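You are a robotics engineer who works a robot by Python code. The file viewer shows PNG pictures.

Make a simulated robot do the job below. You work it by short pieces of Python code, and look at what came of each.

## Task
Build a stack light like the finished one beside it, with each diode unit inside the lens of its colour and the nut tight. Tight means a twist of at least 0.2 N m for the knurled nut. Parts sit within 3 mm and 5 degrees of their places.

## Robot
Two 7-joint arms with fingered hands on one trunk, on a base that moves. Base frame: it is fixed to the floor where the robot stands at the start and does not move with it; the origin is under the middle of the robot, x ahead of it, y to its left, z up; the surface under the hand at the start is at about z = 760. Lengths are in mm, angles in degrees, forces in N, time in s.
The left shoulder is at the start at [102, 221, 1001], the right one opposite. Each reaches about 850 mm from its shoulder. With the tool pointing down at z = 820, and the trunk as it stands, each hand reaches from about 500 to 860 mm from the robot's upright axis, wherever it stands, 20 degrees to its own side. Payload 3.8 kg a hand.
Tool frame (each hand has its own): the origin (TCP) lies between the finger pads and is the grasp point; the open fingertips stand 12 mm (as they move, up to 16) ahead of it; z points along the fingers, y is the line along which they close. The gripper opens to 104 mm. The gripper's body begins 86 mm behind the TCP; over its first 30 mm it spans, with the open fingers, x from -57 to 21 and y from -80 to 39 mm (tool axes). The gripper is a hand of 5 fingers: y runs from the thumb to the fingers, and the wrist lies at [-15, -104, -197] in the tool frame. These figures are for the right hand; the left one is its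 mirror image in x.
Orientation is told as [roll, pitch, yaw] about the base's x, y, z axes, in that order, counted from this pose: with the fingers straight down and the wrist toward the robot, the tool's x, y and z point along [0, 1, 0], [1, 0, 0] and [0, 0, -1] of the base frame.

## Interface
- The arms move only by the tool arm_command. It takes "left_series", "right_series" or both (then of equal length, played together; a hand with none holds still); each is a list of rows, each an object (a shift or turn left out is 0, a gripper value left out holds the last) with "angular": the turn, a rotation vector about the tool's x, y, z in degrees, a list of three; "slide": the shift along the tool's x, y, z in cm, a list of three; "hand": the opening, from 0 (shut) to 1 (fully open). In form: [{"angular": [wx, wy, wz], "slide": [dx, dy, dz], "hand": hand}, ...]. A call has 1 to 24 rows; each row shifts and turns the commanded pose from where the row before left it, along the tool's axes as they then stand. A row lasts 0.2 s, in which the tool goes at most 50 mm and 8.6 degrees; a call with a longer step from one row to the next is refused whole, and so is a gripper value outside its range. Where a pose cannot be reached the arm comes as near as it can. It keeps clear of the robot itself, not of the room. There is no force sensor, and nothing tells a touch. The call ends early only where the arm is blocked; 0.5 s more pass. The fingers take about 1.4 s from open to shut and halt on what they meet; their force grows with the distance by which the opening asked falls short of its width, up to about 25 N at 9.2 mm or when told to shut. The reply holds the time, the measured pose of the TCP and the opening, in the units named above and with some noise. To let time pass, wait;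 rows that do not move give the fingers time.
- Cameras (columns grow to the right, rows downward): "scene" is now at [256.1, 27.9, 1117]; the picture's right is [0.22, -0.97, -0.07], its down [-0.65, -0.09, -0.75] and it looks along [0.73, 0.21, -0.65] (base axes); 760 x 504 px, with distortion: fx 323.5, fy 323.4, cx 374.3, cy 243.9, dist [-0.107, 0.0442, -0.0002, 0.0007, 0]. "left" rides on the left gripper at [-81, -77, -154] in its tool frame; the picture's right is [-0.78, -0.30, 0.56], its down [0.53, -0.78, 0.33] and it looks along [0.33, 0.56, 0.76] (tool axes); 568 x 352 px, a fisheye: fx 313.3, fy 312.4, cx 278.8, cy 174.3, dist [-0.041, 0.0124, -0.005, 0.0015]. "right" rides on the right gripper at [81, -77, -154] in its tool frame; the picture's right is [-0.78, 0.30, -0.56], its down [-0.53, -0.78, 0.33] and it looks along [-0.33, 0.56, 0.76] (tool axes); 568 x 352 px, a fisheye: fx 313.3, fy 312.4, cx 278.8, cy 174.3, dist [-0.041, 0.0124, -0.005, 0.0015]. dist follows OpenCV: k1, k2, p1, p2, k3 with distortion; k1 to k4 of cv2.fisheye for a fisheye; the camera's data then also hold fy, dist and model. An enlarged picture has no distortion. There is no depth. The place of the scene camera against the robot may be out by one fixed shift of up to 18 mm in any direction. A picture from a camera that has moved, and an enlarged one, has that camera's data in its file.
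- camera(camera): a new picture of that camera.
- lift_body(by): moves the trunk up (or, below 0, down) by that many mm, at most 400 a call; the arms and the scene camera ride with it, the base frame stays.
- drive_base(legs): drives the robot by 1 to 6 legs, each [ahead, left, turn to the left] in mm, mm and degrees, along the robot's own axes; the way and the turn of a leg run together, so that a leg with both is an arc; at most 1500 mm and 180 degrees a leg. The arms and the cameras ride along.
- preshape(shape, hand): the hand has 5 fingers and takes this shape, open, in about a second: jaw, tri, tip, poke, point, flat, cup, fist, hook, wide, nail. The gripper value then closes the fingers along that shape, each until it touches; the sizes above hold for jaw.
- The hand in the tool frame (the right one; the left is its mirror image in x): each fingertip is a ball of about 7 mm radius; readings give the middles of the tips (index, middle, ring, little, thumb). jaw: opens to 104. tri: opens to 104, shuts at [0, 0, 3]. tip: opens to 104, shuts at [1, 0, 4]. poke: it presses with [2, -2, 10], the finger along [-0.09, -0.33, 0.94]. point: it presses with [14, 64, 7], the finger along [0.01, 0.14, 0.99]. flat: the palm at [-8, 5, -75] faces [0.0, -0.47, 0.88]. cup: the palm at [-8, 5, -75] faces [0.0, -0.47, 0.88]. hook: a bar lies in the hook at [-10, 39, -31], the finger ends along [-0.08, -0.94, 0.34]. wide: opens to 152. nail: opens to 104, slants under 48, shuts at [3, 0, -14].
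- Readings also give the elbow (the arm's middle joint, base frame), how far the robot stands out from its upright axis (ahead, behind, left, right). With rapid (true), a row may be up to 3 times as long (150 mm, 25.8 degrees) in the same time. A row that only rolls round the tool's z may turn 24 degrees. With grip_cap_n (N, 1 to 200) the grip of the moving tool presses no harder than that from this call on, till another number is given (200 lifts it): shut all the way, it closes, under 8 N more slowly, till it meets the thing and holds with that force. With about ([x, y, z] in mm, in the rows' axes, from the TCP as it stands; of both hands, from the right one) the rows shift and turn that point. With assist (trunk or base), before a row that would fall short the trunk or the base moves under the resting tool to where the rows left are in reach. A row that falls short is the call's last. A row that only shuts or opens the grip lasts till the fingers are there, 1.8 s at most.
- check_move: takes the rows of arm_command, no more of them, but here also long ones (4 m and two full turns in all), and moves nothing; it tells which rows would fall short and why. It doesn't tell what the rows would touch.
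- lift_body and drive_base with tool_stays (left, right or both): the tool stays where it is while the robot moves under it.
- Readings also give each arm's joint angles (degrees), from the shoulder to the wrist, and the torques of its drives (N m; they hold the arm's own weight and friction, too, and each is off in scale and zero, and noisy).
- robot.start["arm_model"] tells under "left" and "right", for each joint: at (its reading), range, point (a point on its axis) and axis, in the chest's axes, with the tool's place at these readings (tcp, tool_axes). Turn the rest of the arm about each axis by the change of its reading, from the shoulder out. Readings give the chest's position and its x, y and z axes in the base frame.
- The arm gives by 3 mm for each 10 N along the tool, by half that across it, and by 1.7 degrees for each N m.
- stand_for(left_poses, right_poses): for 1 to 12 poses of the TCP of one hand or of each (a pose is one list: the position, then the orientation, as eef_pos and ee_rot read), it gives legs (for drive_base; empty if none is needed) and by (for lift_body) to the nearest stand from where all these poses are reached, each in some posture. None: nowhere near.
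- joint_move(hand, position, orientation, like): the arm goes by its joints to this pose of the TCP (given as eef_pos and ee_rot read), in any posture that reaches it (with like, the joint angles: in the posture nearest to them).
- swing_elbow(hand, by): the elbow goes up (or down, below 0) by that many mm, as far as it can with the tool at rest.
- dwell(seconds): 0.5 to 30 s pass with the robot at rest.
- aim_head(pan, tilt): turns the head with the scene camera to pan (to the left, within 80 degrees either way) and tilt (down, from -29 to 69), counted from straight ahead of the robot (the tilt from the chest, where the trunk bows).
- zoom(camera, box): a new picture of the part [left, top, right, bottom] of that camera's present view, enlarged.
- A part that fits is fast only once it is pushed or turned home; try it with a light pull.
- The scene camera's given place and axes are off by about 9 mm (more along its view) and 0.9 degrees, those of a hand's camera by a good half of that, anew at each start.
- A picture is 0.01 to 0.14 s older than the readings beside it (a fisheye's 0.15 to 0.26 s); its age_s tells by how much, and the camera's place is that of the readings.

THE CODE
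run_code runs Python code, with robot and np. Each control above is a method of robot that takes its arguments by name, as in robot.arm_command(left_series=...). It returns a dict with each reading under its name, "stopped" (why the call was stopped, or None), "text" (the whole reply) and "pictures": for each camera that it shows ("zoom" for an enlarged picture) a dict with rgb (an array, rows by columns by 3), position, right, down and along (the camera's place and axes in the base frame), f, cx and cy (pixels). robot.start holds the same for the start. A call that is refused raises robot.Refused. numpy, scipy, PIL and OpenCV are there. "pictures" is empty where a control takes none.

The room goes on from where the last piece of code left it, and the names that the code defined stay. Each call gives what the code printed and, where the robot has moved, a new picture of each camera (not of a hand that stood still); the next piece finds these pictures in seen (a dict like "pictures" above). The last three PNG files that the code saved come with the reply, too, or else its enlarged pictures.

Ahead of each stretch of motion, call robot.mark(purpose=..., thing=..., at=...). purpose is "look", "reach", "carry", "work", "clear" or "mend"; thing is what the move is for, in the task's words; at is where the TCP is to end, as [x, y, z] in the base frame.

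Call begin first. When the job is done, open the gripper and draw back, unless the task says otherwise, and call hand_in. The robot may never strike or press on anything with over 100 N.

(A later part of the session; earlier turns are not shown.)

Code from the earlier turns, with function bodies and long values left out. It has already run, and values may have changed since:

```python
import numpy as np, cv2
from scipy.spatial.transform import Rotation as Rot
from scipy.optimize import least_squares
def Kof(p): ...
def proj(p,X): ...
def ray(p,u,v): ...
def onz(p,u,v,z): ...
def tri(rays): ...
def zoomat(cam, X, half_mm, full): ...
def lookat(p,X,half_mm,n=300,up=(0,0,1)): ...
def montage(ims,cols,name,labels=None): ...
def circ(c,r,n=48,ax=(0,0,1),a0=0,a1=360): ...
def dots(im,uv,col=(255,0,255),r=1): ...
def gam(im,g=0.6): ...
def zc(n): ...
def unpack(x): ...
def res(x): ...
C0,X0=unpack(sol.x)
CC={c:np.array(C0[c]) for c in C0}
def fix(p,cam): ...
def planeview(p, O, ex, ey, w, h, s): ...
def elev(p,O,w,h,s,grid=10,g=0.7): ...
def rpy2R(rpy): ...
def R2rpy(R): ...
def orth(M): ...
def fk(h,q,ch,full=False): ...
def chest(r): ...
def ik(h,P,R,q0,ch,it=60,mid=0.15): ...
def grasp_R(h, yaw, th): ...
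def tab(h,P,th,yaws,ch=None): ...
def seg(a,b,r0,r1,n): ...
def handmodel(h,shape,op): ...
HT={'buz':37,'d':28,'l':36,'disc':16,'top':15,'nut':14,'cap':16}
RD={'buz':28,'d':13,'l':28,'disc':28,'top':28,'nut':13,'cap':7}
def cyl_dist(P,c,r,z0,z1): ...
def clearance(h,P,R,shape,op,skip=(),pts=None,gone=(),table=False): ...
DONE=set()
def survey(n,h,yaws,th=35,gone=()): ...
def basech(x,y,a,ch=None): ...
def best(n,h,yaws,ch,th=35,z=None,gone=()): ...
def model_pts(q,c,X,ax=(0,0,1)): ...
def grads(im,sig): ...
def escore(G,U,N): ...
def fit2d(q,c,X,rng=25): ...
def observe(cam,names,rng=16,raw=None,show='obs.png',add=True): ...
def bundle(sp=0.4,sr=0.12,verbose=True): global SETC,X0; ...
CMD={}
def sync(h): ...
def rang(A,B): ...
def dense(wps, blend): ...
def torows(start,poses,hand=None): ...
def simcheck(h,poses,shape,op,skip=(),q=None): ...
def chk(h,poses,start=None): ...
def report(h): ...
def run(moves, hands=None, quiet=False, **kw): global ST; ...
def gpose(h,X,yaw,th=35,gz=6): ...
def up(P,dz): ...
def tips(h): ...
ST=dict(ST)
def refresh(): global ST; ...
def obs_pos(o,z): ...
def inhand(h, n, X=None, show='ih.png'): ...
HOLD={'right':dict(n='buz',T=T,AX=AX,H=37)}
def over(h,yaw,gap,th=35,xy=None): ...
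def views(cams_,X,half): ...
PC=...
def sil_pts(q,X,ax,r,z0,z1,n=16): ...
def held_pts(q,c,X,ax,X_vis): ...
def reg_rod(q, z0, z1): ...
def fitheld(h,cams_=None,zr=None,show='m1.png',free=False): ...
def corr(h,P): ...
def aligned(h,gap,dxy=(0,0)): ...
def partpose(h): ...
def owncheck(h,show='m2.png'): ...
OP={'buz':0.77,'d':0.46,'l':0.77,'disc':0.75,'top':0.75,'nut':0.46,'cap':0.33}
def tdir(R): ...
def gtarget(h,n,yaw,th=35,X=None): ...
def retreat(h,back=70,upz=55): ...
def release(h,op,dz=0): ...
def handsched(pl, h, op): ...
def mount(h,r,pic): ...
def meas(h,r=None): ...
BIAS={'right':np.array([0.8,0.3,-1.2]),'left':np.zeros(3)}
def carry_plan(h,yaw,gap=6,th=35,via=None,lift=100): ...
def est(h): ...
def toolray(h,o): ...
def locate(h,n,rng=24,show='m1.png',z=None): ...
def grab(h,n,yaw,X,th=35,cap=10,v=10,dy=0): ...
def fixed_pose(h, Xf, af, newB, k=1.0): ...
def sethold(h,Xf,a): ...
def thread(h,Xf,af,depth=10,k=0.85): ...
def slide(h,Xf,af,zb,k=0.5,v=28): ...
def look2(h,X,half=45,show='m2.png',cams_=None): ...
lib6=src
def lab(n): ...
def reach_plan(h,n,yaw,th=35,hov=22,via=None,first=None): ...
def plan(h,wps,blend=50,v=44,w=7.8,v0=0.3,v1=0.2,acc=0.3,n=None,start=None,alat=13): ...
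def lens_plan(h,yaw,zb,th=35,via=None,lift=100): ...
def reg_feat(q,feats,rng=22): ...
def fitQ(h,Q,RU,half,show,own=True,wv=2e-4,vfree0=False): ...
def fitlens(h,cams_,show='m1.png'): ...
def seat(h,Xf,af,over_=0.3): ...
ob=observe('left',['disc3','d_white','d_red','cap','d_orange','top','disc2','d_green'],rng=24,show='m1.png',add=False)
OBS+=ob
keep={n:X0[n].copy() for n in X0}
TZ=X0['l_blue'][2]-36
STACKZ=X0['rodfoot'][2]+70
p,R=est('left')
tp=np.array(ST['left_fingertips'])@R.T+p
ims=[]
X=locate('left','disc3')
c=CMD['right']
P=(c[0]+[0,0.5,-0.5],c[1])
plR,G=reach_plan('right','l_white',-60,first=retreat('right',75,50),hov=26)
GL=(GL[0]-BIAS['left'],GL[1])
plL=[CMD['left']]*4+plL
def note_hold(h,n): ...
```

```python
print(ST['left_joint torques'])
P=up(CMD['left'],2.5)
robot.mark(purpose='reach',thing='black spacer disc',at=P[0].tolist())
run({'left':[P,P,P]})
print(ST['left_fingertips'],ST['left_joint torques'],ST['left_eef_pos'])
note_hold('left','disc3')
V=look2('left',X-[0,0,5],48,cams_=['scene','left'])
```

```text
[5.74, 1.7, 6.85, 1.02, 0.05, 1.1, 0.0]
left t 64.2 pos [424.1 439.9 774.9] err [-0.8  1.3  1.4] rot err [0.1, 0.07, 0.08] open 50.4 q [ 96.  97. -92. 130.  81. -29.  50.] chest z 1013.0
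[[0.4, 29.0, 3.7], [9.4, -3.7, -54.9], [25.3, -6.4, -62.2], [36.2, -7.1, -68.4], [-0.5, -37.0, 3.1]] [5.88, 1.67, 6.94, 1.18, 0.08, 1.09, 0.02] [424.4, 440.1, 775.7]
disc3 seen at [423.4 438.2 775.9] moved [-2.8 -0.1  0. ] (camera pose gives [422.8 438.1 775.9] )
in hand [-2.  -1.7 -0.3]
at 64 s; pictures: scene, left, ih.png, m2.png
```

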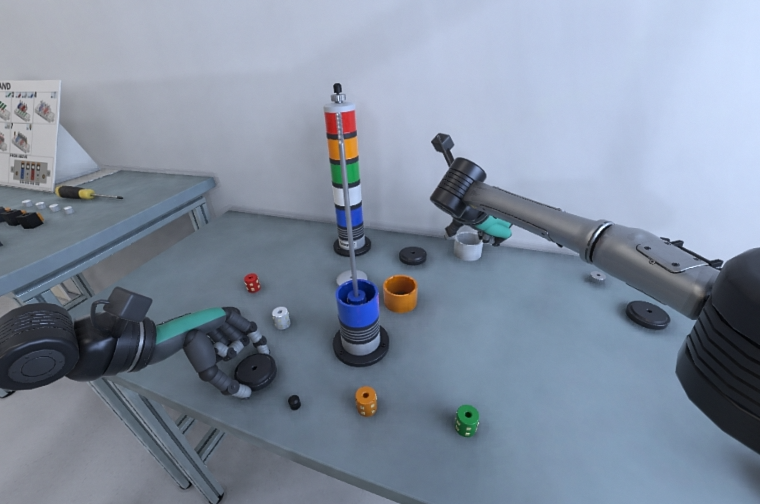

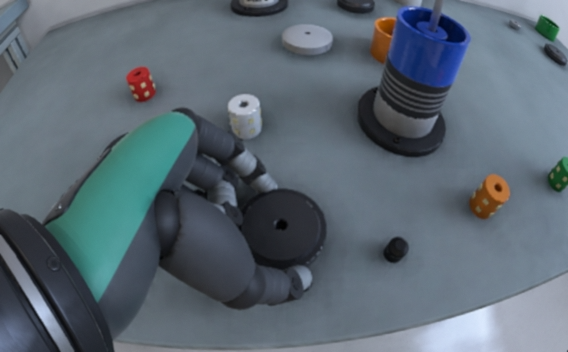

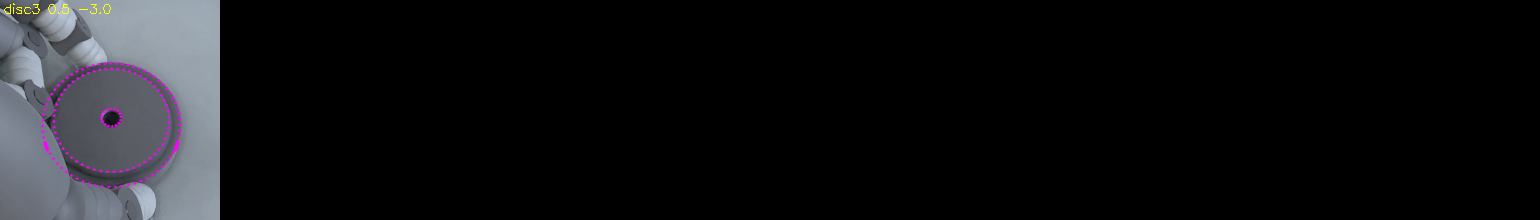

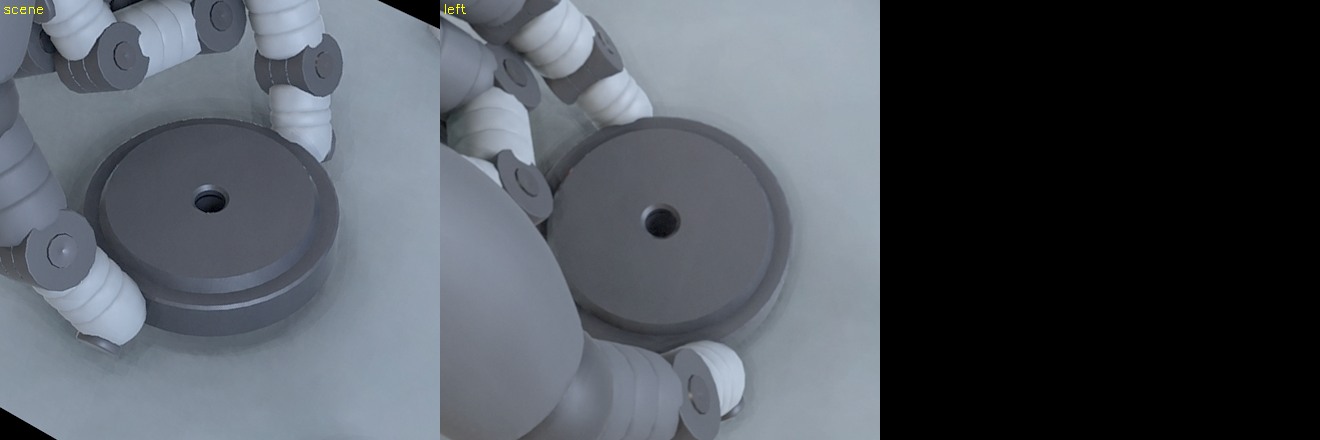

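```python
Xn=locate('left','disc3',z=778.2,show=None); p,R=est('left')
HOLD['left']=dict(n='disc3',T=R.T@(Xn-p),AX=R.T@np.array([0,0,1.]),H=16); print(HOLD['left'])
pl=carry_plan('left',-5,gap=5)
simcheck('left',pl,'tip',56,skip=('disc3',))
robot.mark(purpose='carry',thing='black spacer disc onto the rod',at=[515,320,STACKZ+10])
run({'left':pl}); print(ST['left_fingertips'])
V=look2('left',X0['rodtop']+[0,0,5],48,cams_=['scene','left'])
```

```text
disc3 seen at [422.3 438.2 778.2] moved [-3.9 -0.1  2.3] (camera pose gives [421.6 438.1 778.2] )
{'n': 'disc3', 'T': array([-3.2, -2.9, -2.3]), 'AX': array([-0.6,  0. , -0.8]), 'H': 16}
left 15 rows; joint margin (13, 4, 2) ikerr 0.0 qend [117.  50. -56.  94.  99. -79.  50.] clear [('table', (15, 0)), ('rod', (23, 14)), ('d_white', (31, 0)), ('disc4', (44, 0))]
left t 67.7 pos [ 518.2  317.9 1100.8] err [0.8 0.6 1. ] rot err [-0.18, 0.02, -0.07] open 50.0 q [124.  53. -67.  94. 104. -75.  49.] chest z 1016.6
[[0.4, 29.0, 3.7], [9.4, -2.3, -57.9], [24.3, -5.7, -65.2], [37.1, -6.2, -69.6], [0.0, -35.2, 3.2]]
at 68 s; pictures: scene, left, m2.png
```

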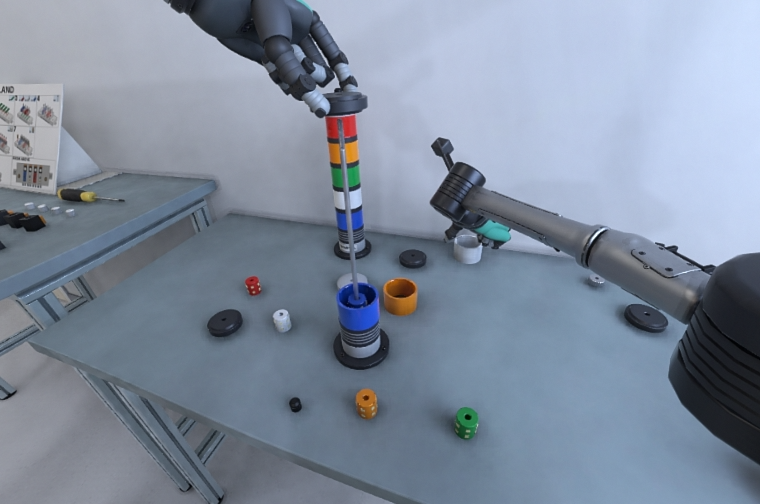

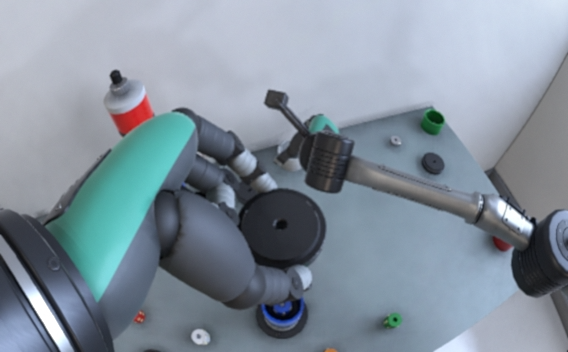

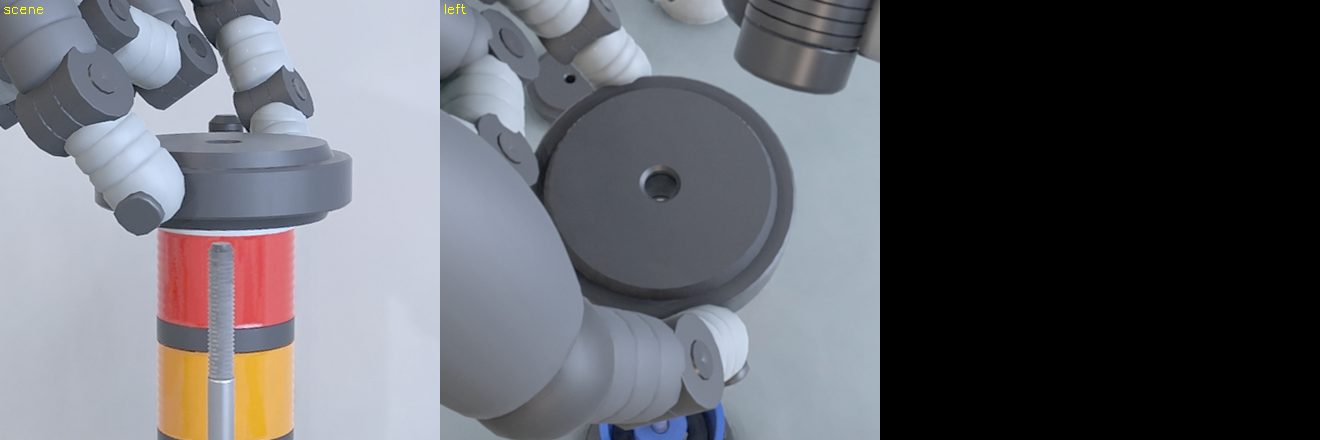

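```python
lib14=r'''
def pnp(h,ns,show='m3.png'):
    ob=observe(h,ns,rng=14,show=show,add=False)
    def res(x):
        c=CC[h]+x; r=[]
        for o in ob:
            R=o[4]; p=o[3]+R.T@c[:3]; d=R.T@Rot.from_rotvec(np.radians(c[3:])).apply(o[5])
            r+=list(np.cross(X0[o[0]]-p,d)/0.3)
        return np.r_[r,x[:3]/0.9,x[3:]/0.1]
    s=least_squares(res,np.zeros(6),loss='soft_l1'); s=least_squares(res,s.x,loss='cauchy',f_scale=1.5)
    e=np.linalg.norm(s.fun[:-6].reshape(-1,3),axis=1)*0.3
    print('pnp',np.round(s.x,2).tolist(),[(o[0],round(float(a),1)) for o,a in zip(ob,e)])
    return s.x,[o for o,a in zip(ob,e) if a<0.7]
def fitown(h,ns,show='m1.png'):
    Hd=HOLD[h]; c=zc(Hd['n']); p,R=est(h); X=p+R@Hd['T']; RT=X0['rodtop']
    half=44 if RD[c]>20 else 32; cen=np.r_[RT[:2],X[2]-Hd['H']*0.5-half*0.3]
    dx,good=pnp(h,ns); save=CC[h].copy()
    try:
        CC[h]=save+dx; Vh=views([h],X,half*1.15)[h]
    finally: CC[h]=save
    Vs=views(['scene'],cen,half*1.15)['scene']; Q={};RU={}
    q=lookat(Vs,cen,half,460); bot=X[2]-Hd['H']-RT[2]; z0=min(-4,bot-7)
    Q['scene'],s,RU['scene']=reg_rod(q,z0,max(z0-28,cen[2]-RT[2]-half*0.97)); print('scene shift %.2f'%(s*2*half/460),end='; ')
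    Q[h]=lookat(Vh,X,half*0.9,460); RU[h]=np.zeros((0,2))
    return fitQ(h,Q,RU,half,show,wv=1e-2)
'''
open('lib14.py','w').write(lib14); exec(lib14)
PC['disc']=[(23,0,'a'),(3.9,0,'a'),(28,-3.3,'a'),(28,-13,'f'),(23,-16,'f')]
Xf,af=fitown('left',['nut','disc1','l_green','d_green','d_white','samp','d_red'])
```

```text
pnp [0.02, 0.11, -1.11, -0.07, 0.01, 0.04] [('nut', 0.1), ('disc1', 0.1), ('l_green', 0.2), ('d_green', 0.1), ('d_white', 0.1), ('samp', 0.1), ('d_red', 3.3)]
scene shift 0.29; 
fit [0.72, -0.16, 0.02, 2.23, 2.48, 0.28] bottom - rod axis [0.4, -0.5] bottom z 1088.5 (tip +5.0, stack +228.8) tilt [2.23, 2.47]
at 68 s; pictures: m3.png, m1.png
```

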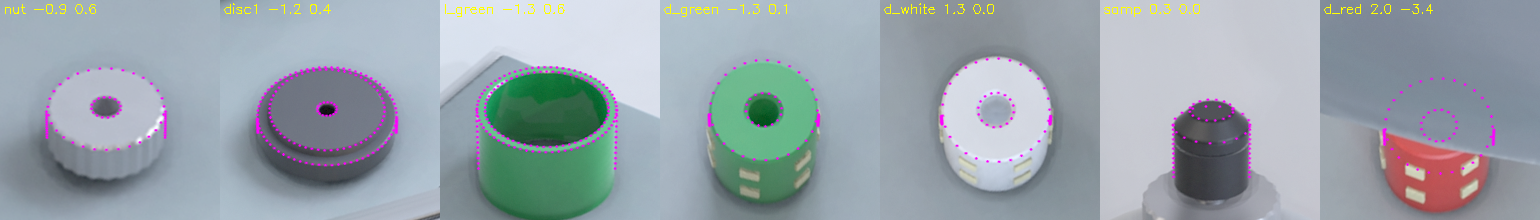

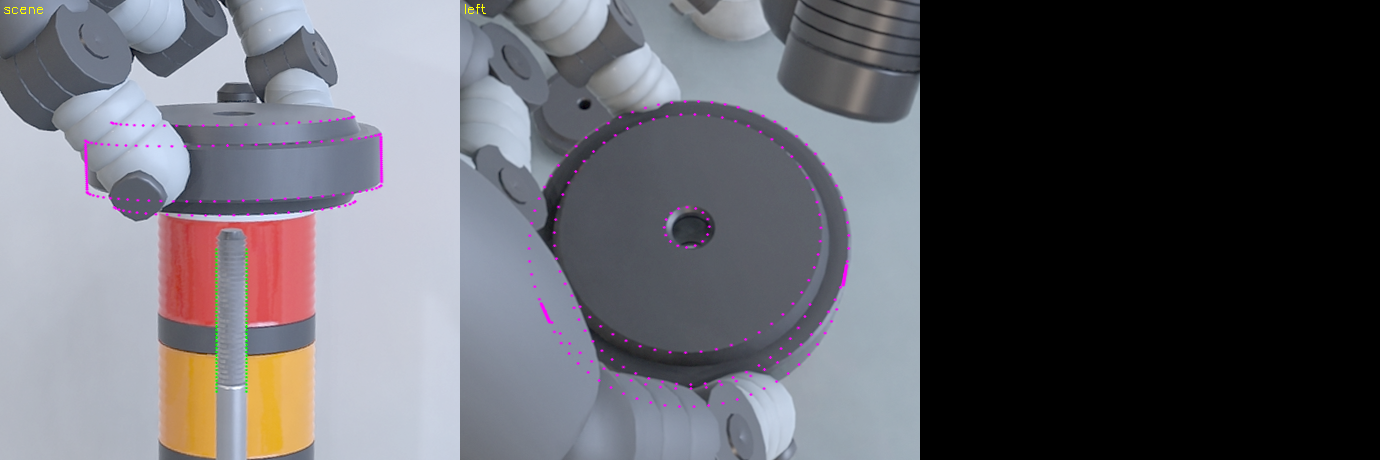

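```python
lib6=lib6.replace("m=np.ones(n,bool) if (w=='a' and above) else front\n        if r<5 and not above and c!='cap': m[:]=False\n        if c=='l' and r<26 and not above: m[:]=False",
 "el=(q['position'][2]-X_vis[2]-dz)/np.linalg.norm(q['position']-X_vis)\n        m=np.ones(n,bool) if (w=='a' and (el>0.3 or (dz>-0.5 and el>0.025))) else front\n        if r<5 and el<0.025 and c!='cap': m[:]=False\n        if c=='l' and r<26 and el<0.025: m[:]=False\n        if w=='f' and r<RD[c]-2 and el>0.3: m[:]=False")
PCs=dict(PC); exec(lib6); PC=PCs
lib14=lib14.replace("    return fitQ(h,Q,RU,half,show,wv=1e-2)","    global LASTQ; LASTQ=(Q,RU,half)\n    return fitQ(h,Q,RU,half,show,wv=1e-2)"); exec(lib14)
Xf,af=fitown('left',['nut','disc1','l_green','d_green','d_white','samp'])
print(LASTQ[0]['scene']['position'])
```

```text
pnp [0.03, 0.16, -1.04, -0.07, 0.02, 0.03] [('nut', 0.1), ('disc1', 0.1), ('l_green', 0.2), ('d_green', 0.1), ('d_white', 0.2), ('samp', 0.0)]
scene shift 0.29; 
fit [1.09, 0.06, 1.02, 0.14, 0.28, 0.59] bottom - rod axis [1.07, 0.02] bottom z 1089.5 (tip +6.0, stack +229.8) tilt [0.14, 0.28]
[ 208.3  190.1 1137.6]
at 68 s; pictures: m3.png, m1.png
```

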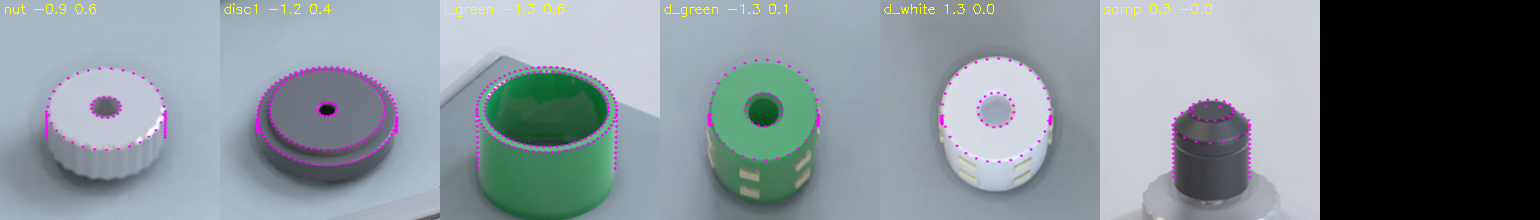

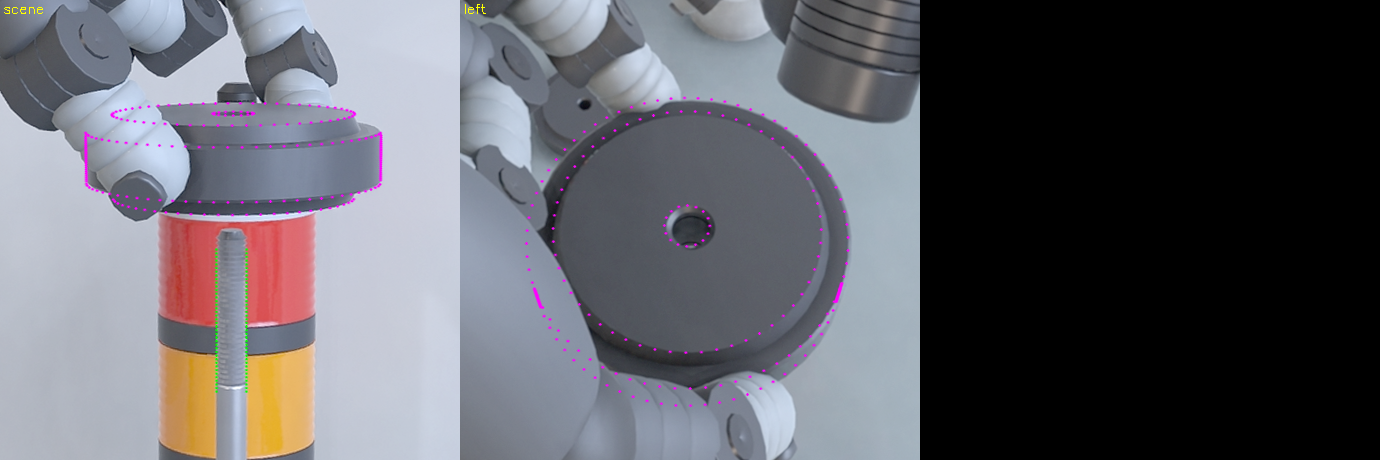

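```python
thread('left',Xf,af,depth=12)
Xf,af=fitown('left',['nut','disc1','l_green','d_green','d_white','samp'])
```

```text
[[0.4, 29.0, 3.7], [9.4, -2.3, -57.9], [24.3, -5.7, -65.2], [37.1, -6.2, -69.6], [0.0, -35.2, 3.2]]
pnp [0.29, -2.02, -1.58, 0.01, 0.03, 0.13] [('nut', 0.1), ('disc1', 0.1), ('l_green', 0.2), ('d_green', 0.0), ('d_white', 0.1), ('samp', 0.1)]
scene shift 0.11; 
fit [0.85, 0.05, -1.26, 0.34, 0.25, 0.01] bottom - rod axis [0.8, 0.02] bottom z 1070.2 (tip -13.3, stack +210.5) tilt [0.36, 0.29]
at 70 s; pictures: scene, left, m3.png, m1.png
```

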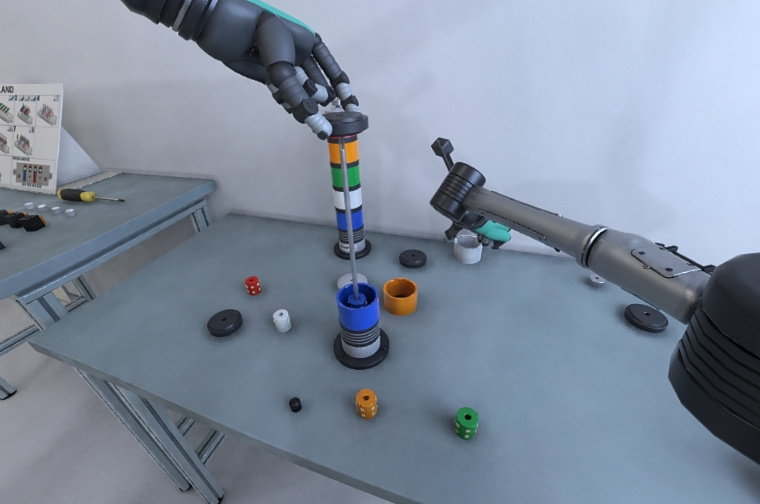

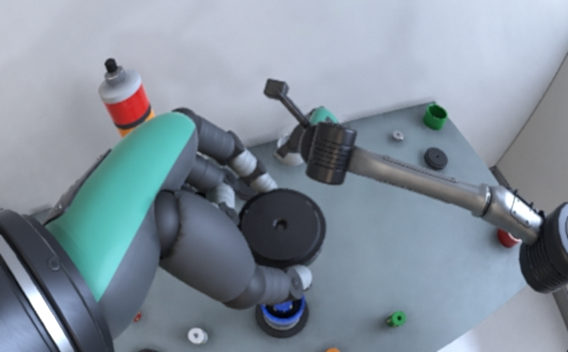

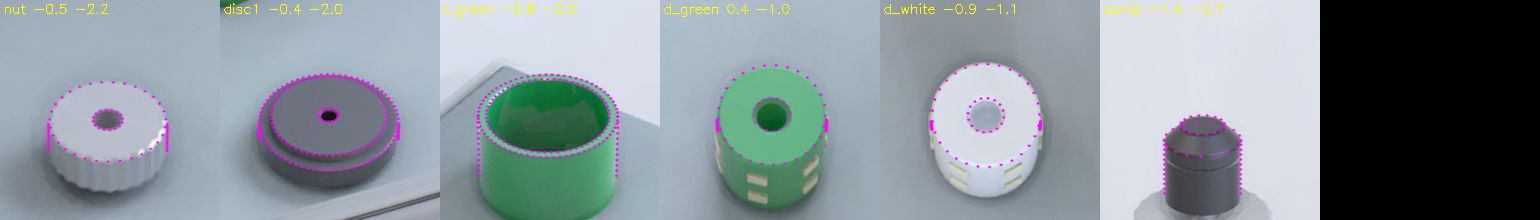

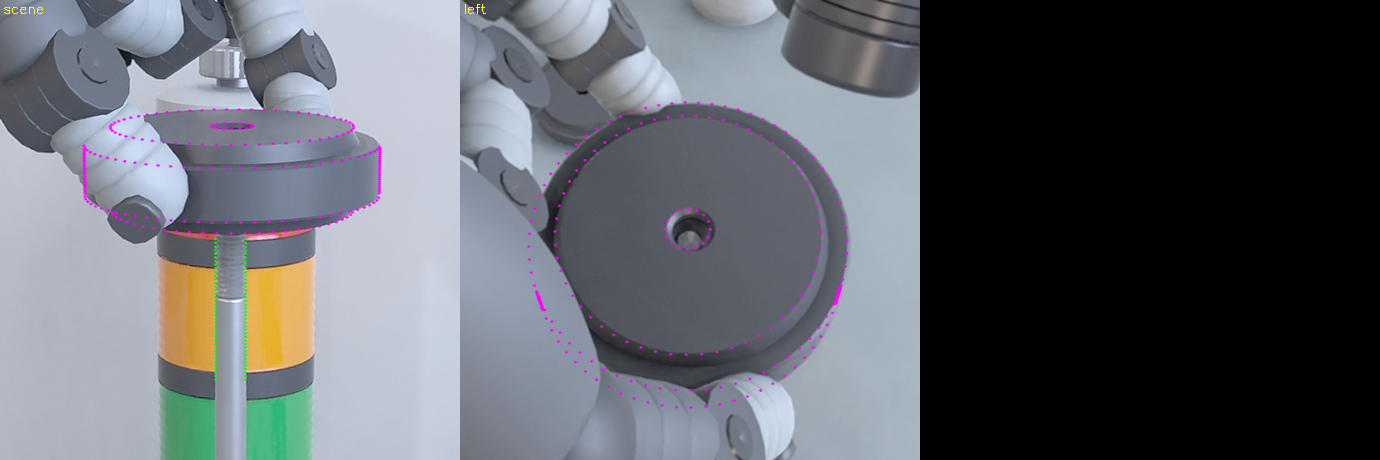

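```python
slide('left',Xf,af,STACKZ-3+0.3)
V=look2('left',np.r_[X0['rodtop'][:2],STACKZ],48,cams_=['scene','left'])
```

```text
left t 73.2 pos [516.9 318.6 867.9] err [ 1.   1.4 -0.6] rot err [0.11, 0.08, -0.01] open 49.7 q [102.  66. -79. 114.  90. -47.  48.] chest z 1011.4
[[-0.3, 30.9, 4.2], [9.4, -2.3, -57.9], [24.3, -5.7, -65.2], [37.1, -6.2, -69.6], [0.0, -35.2, 3.2]]
at 73 s; pictures: scene, left, m2.png
```

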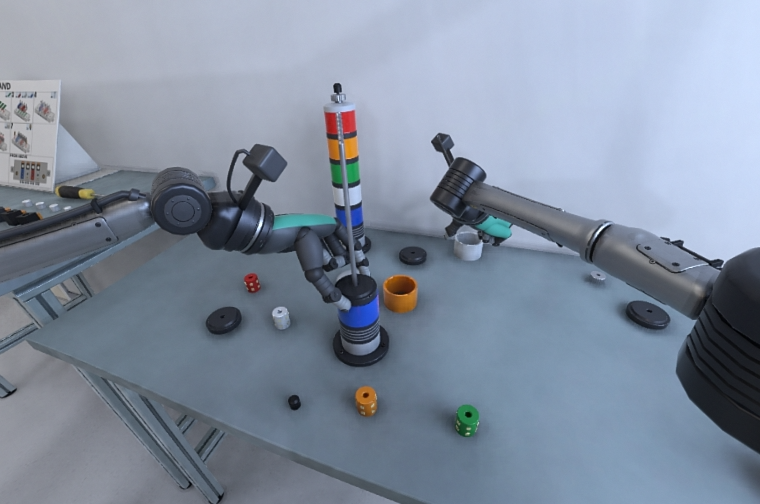

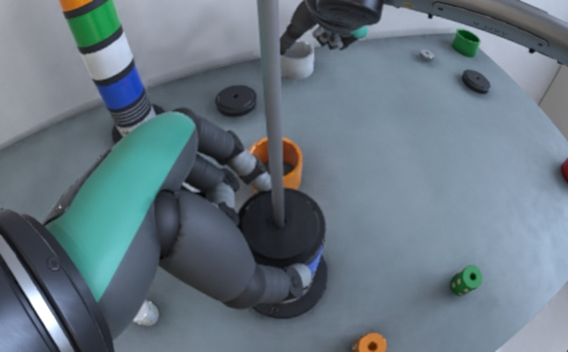

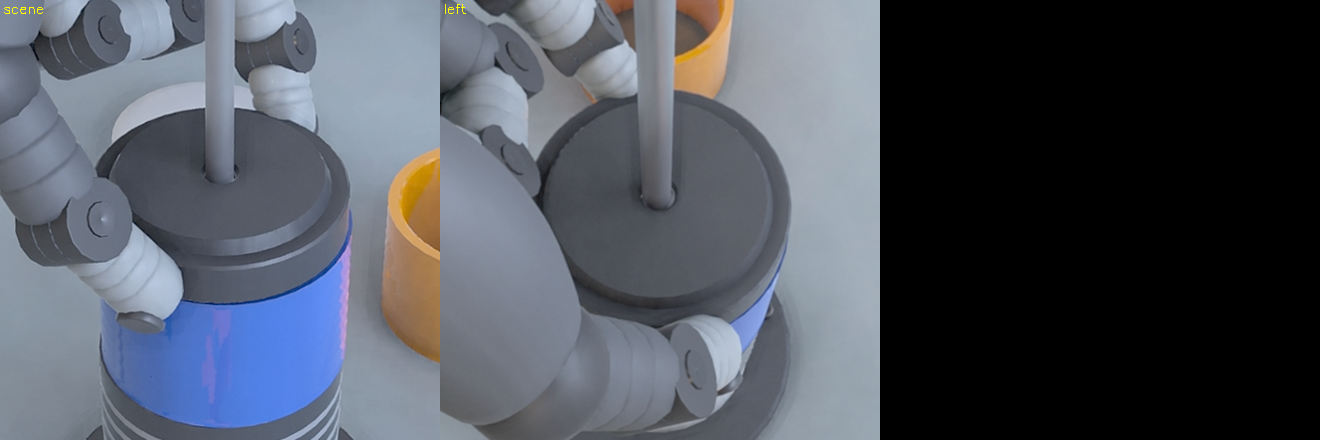

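```python
DONE.add('disc3'); STACKZ+=13
for yaw in (-20,-10,0):
    pl,G=reach_plan('left','d_white',yaw,first=retreat('left',70,35),hov=22)
    print(yaw); simcheck('left',pl[:3],'tip',78); simcheck('left',pl[3:]+[G],'tip',48,skip=('d_white',))
yaw=-12
robot.mark(purpose='clear',thing='black spacer disc',at=retreat('left',70,35)[0].tolist())
release('left',0.72,-0.5)
pl,G=reach_plan('left','d_white',yaw,first=retreat('left',70,35),hov=22)
robot.mark(purpose='reach',thing='white diode unit',at=G[0].tolist())
run({'left':pl},{'left':handsched(pl,'left',OP['d'])})
X=locate('left','d_white')
def stackcheck(cls,ztop,show='m2.png',cams_=('scene',)):
    ims=[]
    for cam in cams_:
        Xs=np.r_[X0['rodtop'][:2],ztop]; V=views([cam],Xs-[0,0,15],60)
        if cam not in V: continue
        q=lookat(V[cam],Xs-[0,0,15],52,460); uv,im=fit2d(q,cls,Xs,16); o,d=ray(q,*uv); dh=d[:2]/np.linalg.norm(d[:2])
        s=((Xs-o)[:2]@dh)/np.linalg.norm(d[:2]); Y=o+s*d; print(cam,'stack top at z %.1f (expected %.1f), side %.1f'%(Y[2],ztop,np.cross(dh,(Y-Xs)[:2]))); ims.append(im)
    montage(ims,3,show)
stackcheck('disc',STACKZ)
```

```text
-20
left 3 rows; joint margin (31, 4, 0) ikerr 0.0 qend [ 99.  70. -70. 107. 103. -53.  32.] clear [('stack', (9, 0)), ('rod', (29, 0)), ('l_orange', (78, 0)), ('flange', (93, 0))]
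left 7 rows; joint margin (42, 4, 0) ikerr 0.0 qend [ 77.  67. -59.  88. 117. -58.  -8.] clear [('table', (9, 6)), ('d_red', (24, 6)), ('disc4', (31, 6)), ('stack', (56, 0))]
-10
left 3 rows; joint margin (31, 4, 0) ikerr 0.0 qend [ 99.  71. -71. 108. 101. -52.  34.] clear [('stack', (9, 0)), ('rod', (29, 0)), ('l_orange', (78, 0)), ('flange', (93, 0))]
left 7 rows; joint margin (39, 4, 0) ikerr 0.0 qend [ 79.  72. -65.  96. 113. -48.   4.] clear [('table', (9, 6)), ('d_red', (25, 6)), ('disc4', (25, 6)), ('stack', (57, 0))]
0
left 3 rows; joint margin (31, 4, 0) ikerr 0.0 qend [ 99.  71. -71. 109. 100. -52.  36.] clear [('stack', (9, 0)), ('rod', (29, 0)), ('l_orange', (78, 0)), ('flange', (93, 0))]
left 7 rows; joint margin (37, 4, 0) ikerr 0.0 qend [ 82.  77. -70. 103. 104. -39.  21.] clear [('table', (9, 6)), ('disc4', (19, 6)), ('d_red', (32, 6)), ('stack', (57, 0))]
left t 77.4 pos [521.7 455.7 802.8] err [0.2 1.7 0.3] rot err [-0.02, -0.06, 0.06] open 48.2 q [ 91.  73. -75.  94. 119. -49.   1.] chest z 1013.5
d_white seen at [520.7 452.7 787.8] moved [-0.5 -0.7  0. ] (camera pose gives [520.6 453.1 787.8] )
scene stack top at z 872.9 (expected 872.7), side -0.2
at 77 s; pictures: scene, left, m1.png, m2.png
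```

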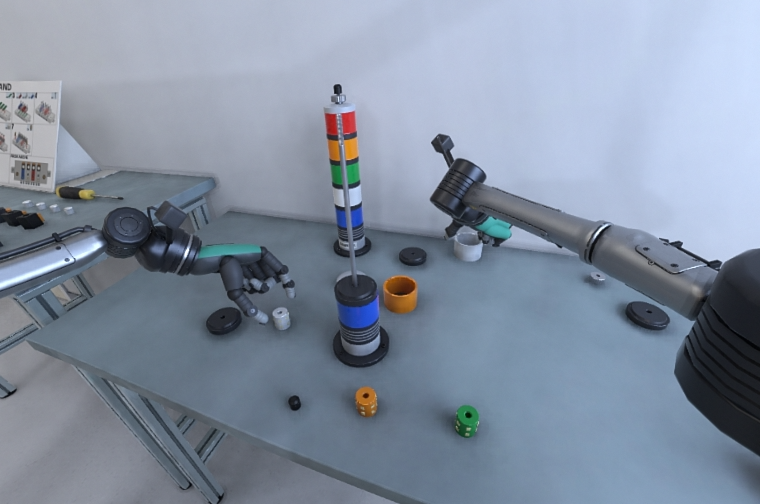

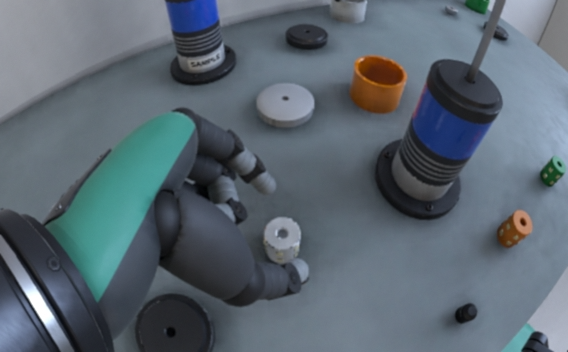

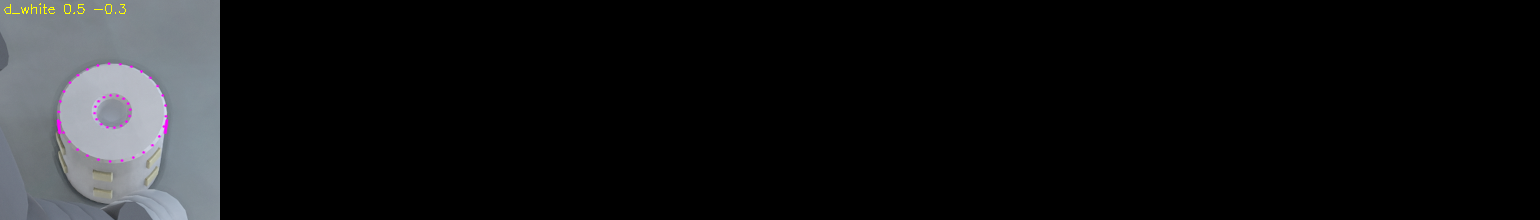

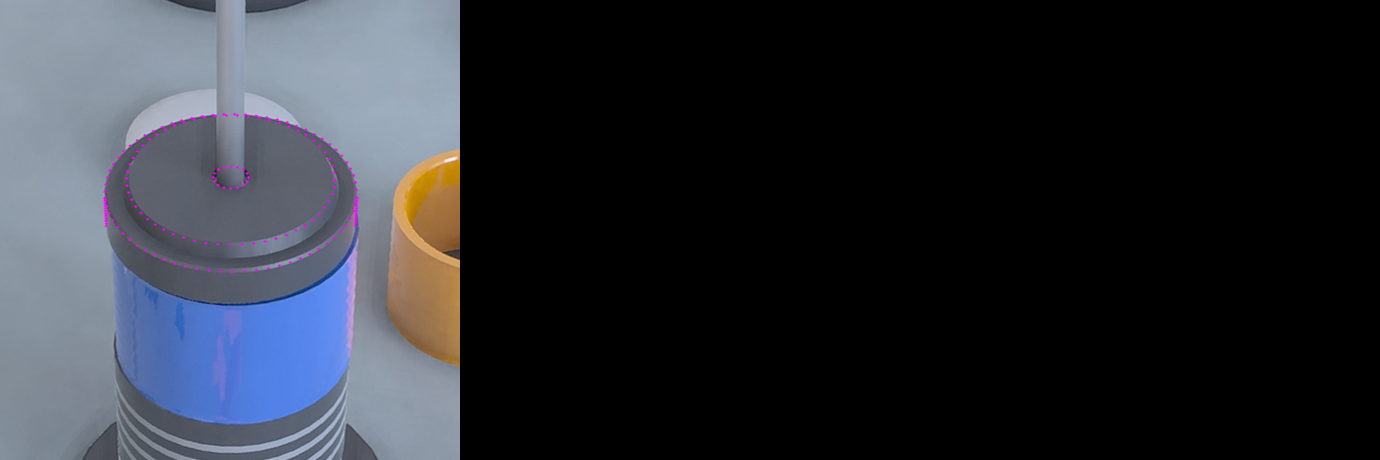

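```python
grab('left','d_white',-12,X,cap=8,dy=2)
pl=carry_plan('left',-5,gap=5)
simcheck('left',pl,'tip',24,skip=('d_white',))
Tt=HOLD['left']['T']; assert np.linalg.norm(Tt-[-5,-2,-4])<5, Tt
robot.mark(purpose='carry',thing='white diode unit onto the rod',at=[515,320,STACKZ+22])
run({'left':pl}); print(ST['left_fingertips'])
Xf,af=fitown('left',['nut','disc1','l_green','d_green','samp'])
```

```text
left t 80.6 pos [522.6 453.3 781.8] err [-0.5  0.4  1.4] rot err [-0.06, -0.05, 0.11] open 18.3 q [ 88.  72. -76.  94. 119. -47.  -0.] chest z 1013.5
[[-0.3, 15.2, 4.2], [9.2, -2.7, -51.7], [25.1, -6.5, -60.3], [36.7, -7.0, -65.6], [0.6, -19.2, 3.0]]
d_white seen at [521.1 453.7 787.8] moved [-0.1  0.3  0. ] (camera pose gives [520.7 452.6 787.8] )
in hand [-4.4 -1.8 -4.7]
left 15 rows; joint margin (29, 6, 9) ikerr 0.0 qend [118.  49. -56.  93.  99. -81.  50.] clear [('rod', (17, 14)), ('table', (22, 0)), ('d_red', (32, 0)), ('disc4', (38, 0))]
left t 84.0 pos [ 516.2  318.7 1110.5] err [-0.1  1.7  1.5] rot err [-0.14, 0.1, -0.17] open 17.5 q [126.  52. -68.  93. 106. -75.  48.] chest z 1013.6
[[-0.3, 15.2, 4.2], [9.0, -1.9, -59.7], [25.4, -3.8, -66.2], [37.1, -5.9, -69.9], [0.6, -19.2, 3.0]]
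pnp [0.82, -1.06, -1.3, -0.03, 0.02, 0.15] [('nut', 0.1), ('disc1', 0.1), ('l_green', 0.2), ('d_green', 0.1), ('samp', 0.2)]
scene shift 0.17; 
fit [-0.15, -0.66, 1.37, 1.39, -0.65, -0.38] bottom - rod axis [-0.49, -0.5] bottom z 1089.8 (tip +6.4, stack +217.1) tilt [1.39, -0.65]
at 84 s; pictures: scene, left, ih.png, m3.png, m1.png
```

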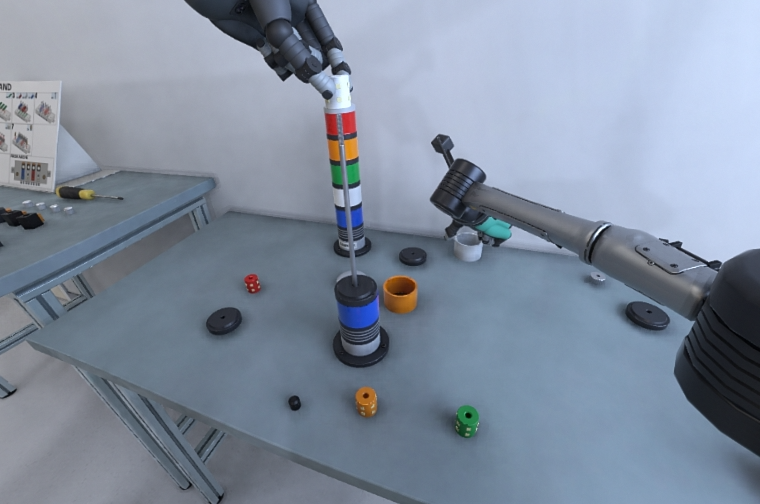

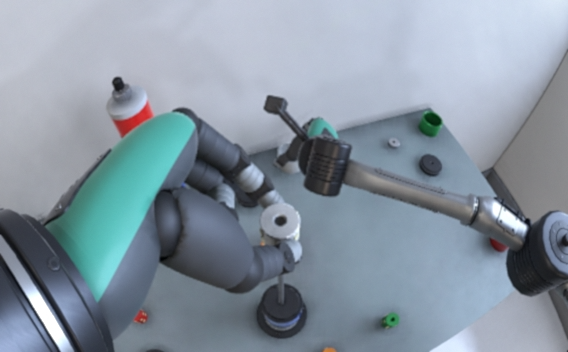

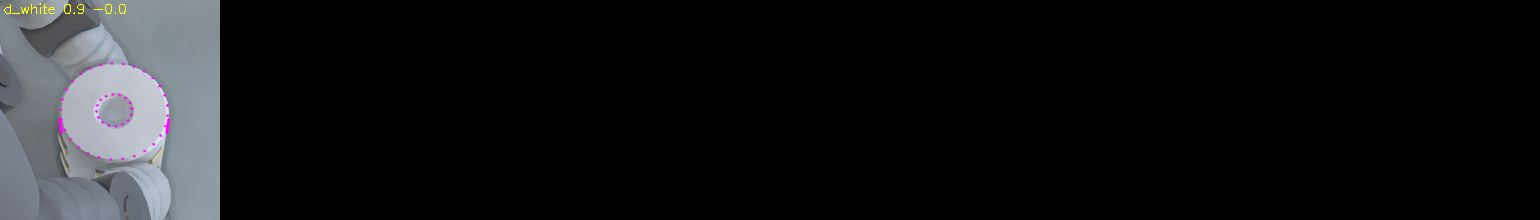

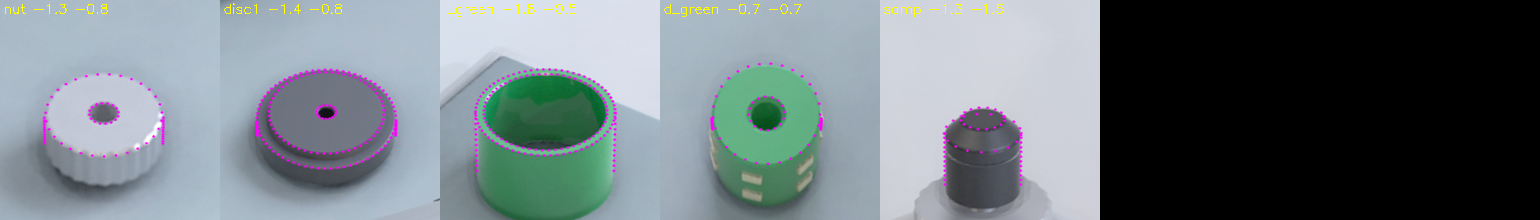

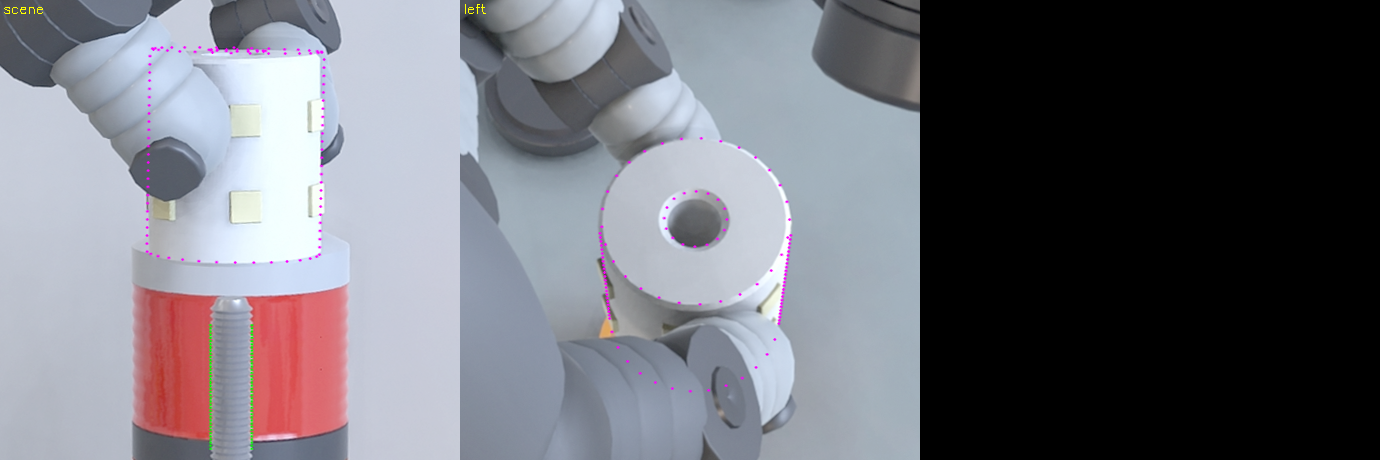

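```python
thread('left',Xf,af,depth=12,k=0.3)
Xf,af=fitown('left',['nut','disc1','l_green','d_green','samp'])
```

```text
[[-0.3, 15.2, 4.2], [9.0, -1.9, -59.7], [25.4, -3.8, -66.2], [37.1, -5.9, -69.9], [-1.1, -19.3, 2.3]]
pnp [-0.08, -0.68, -2.23, 0.11, 0.05, 0.13] [('nut', 0.1), ('disc1', 0.1), ('l_green', 0.2), ('d_green', 0.1), ('samp', 0.1)]
scene shift 0.14; 
fit [0.51, -0.29, -0.88, 0.43, -0.44, -0.44] bottom - rod axis [0.41, -0.18] bottom z 1070.6 (tip -12.9, stack +197.9) tilt [1.41, -0.89]
at 86 s; pictures: scene, left, m3.png, m1.png
```

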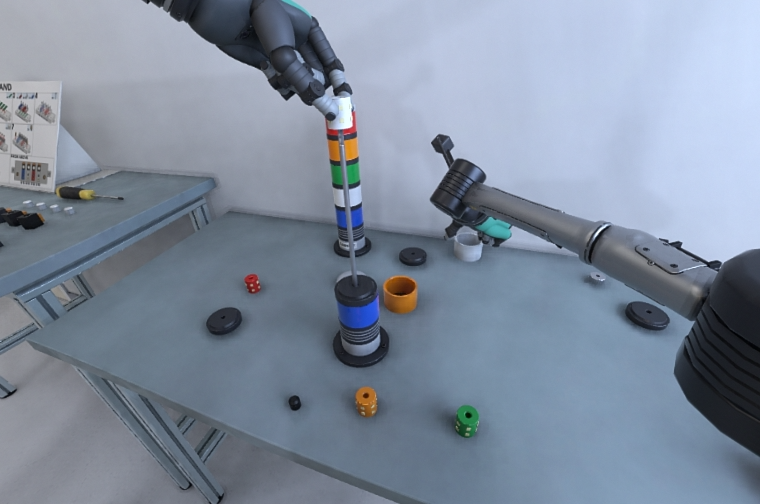

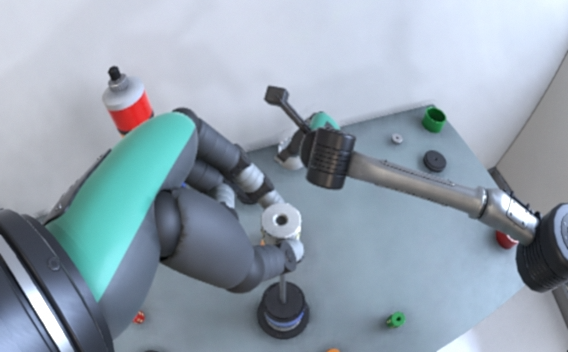

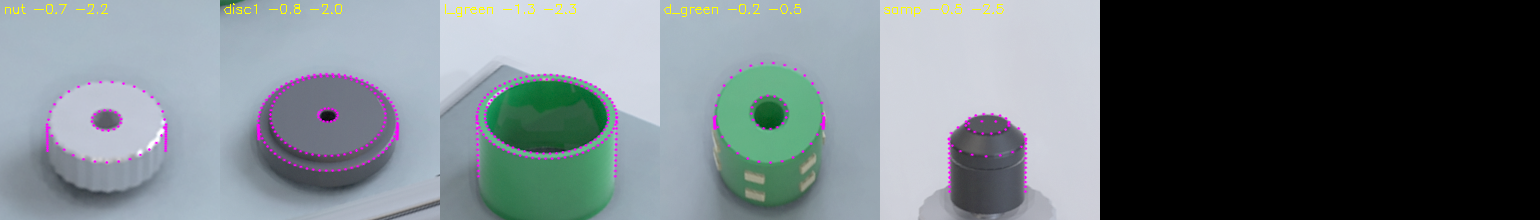

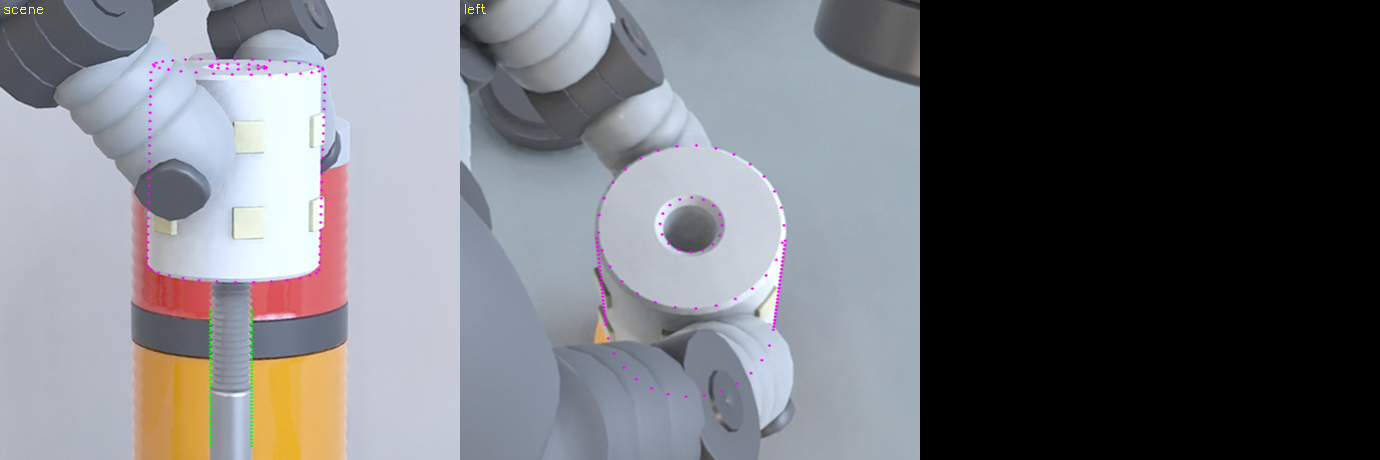

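```python
slide('left',Xf,af,STACKZ+0.5,k=0.2)
V=look2('left',np.r_[X0['rodtop'][:2],STACKZ+5],45,cams_=['scene','left'])
BIAS['right']=np.array([0.2,0.2,0.0])
XR=locate('right','l_white')
```

```text
left t 89.2 pos [515.4 318.9 893.7] err [-0.9  1.1  0.4] rot err [-0.2, 0.24, -0.14] open 17.6 q [106.  66. -79. 113.  94. -49.  47.] chest z 1010.5
[[-0.3, 15.2, 4.2], [9.0, -1.9, -59.7], [25.4, -3.8, -66.2], [37.1, -5.9, -69.9], [-1.1, -19.3, 2.3]]
l_white seen at [794.3 178.4 795.6] moved [-0.5  0.5  0. ] (camera pose gives [794.8 177.1 795.6] )
at 89 s; pictures: scene, left, m2.png, m1.png
```

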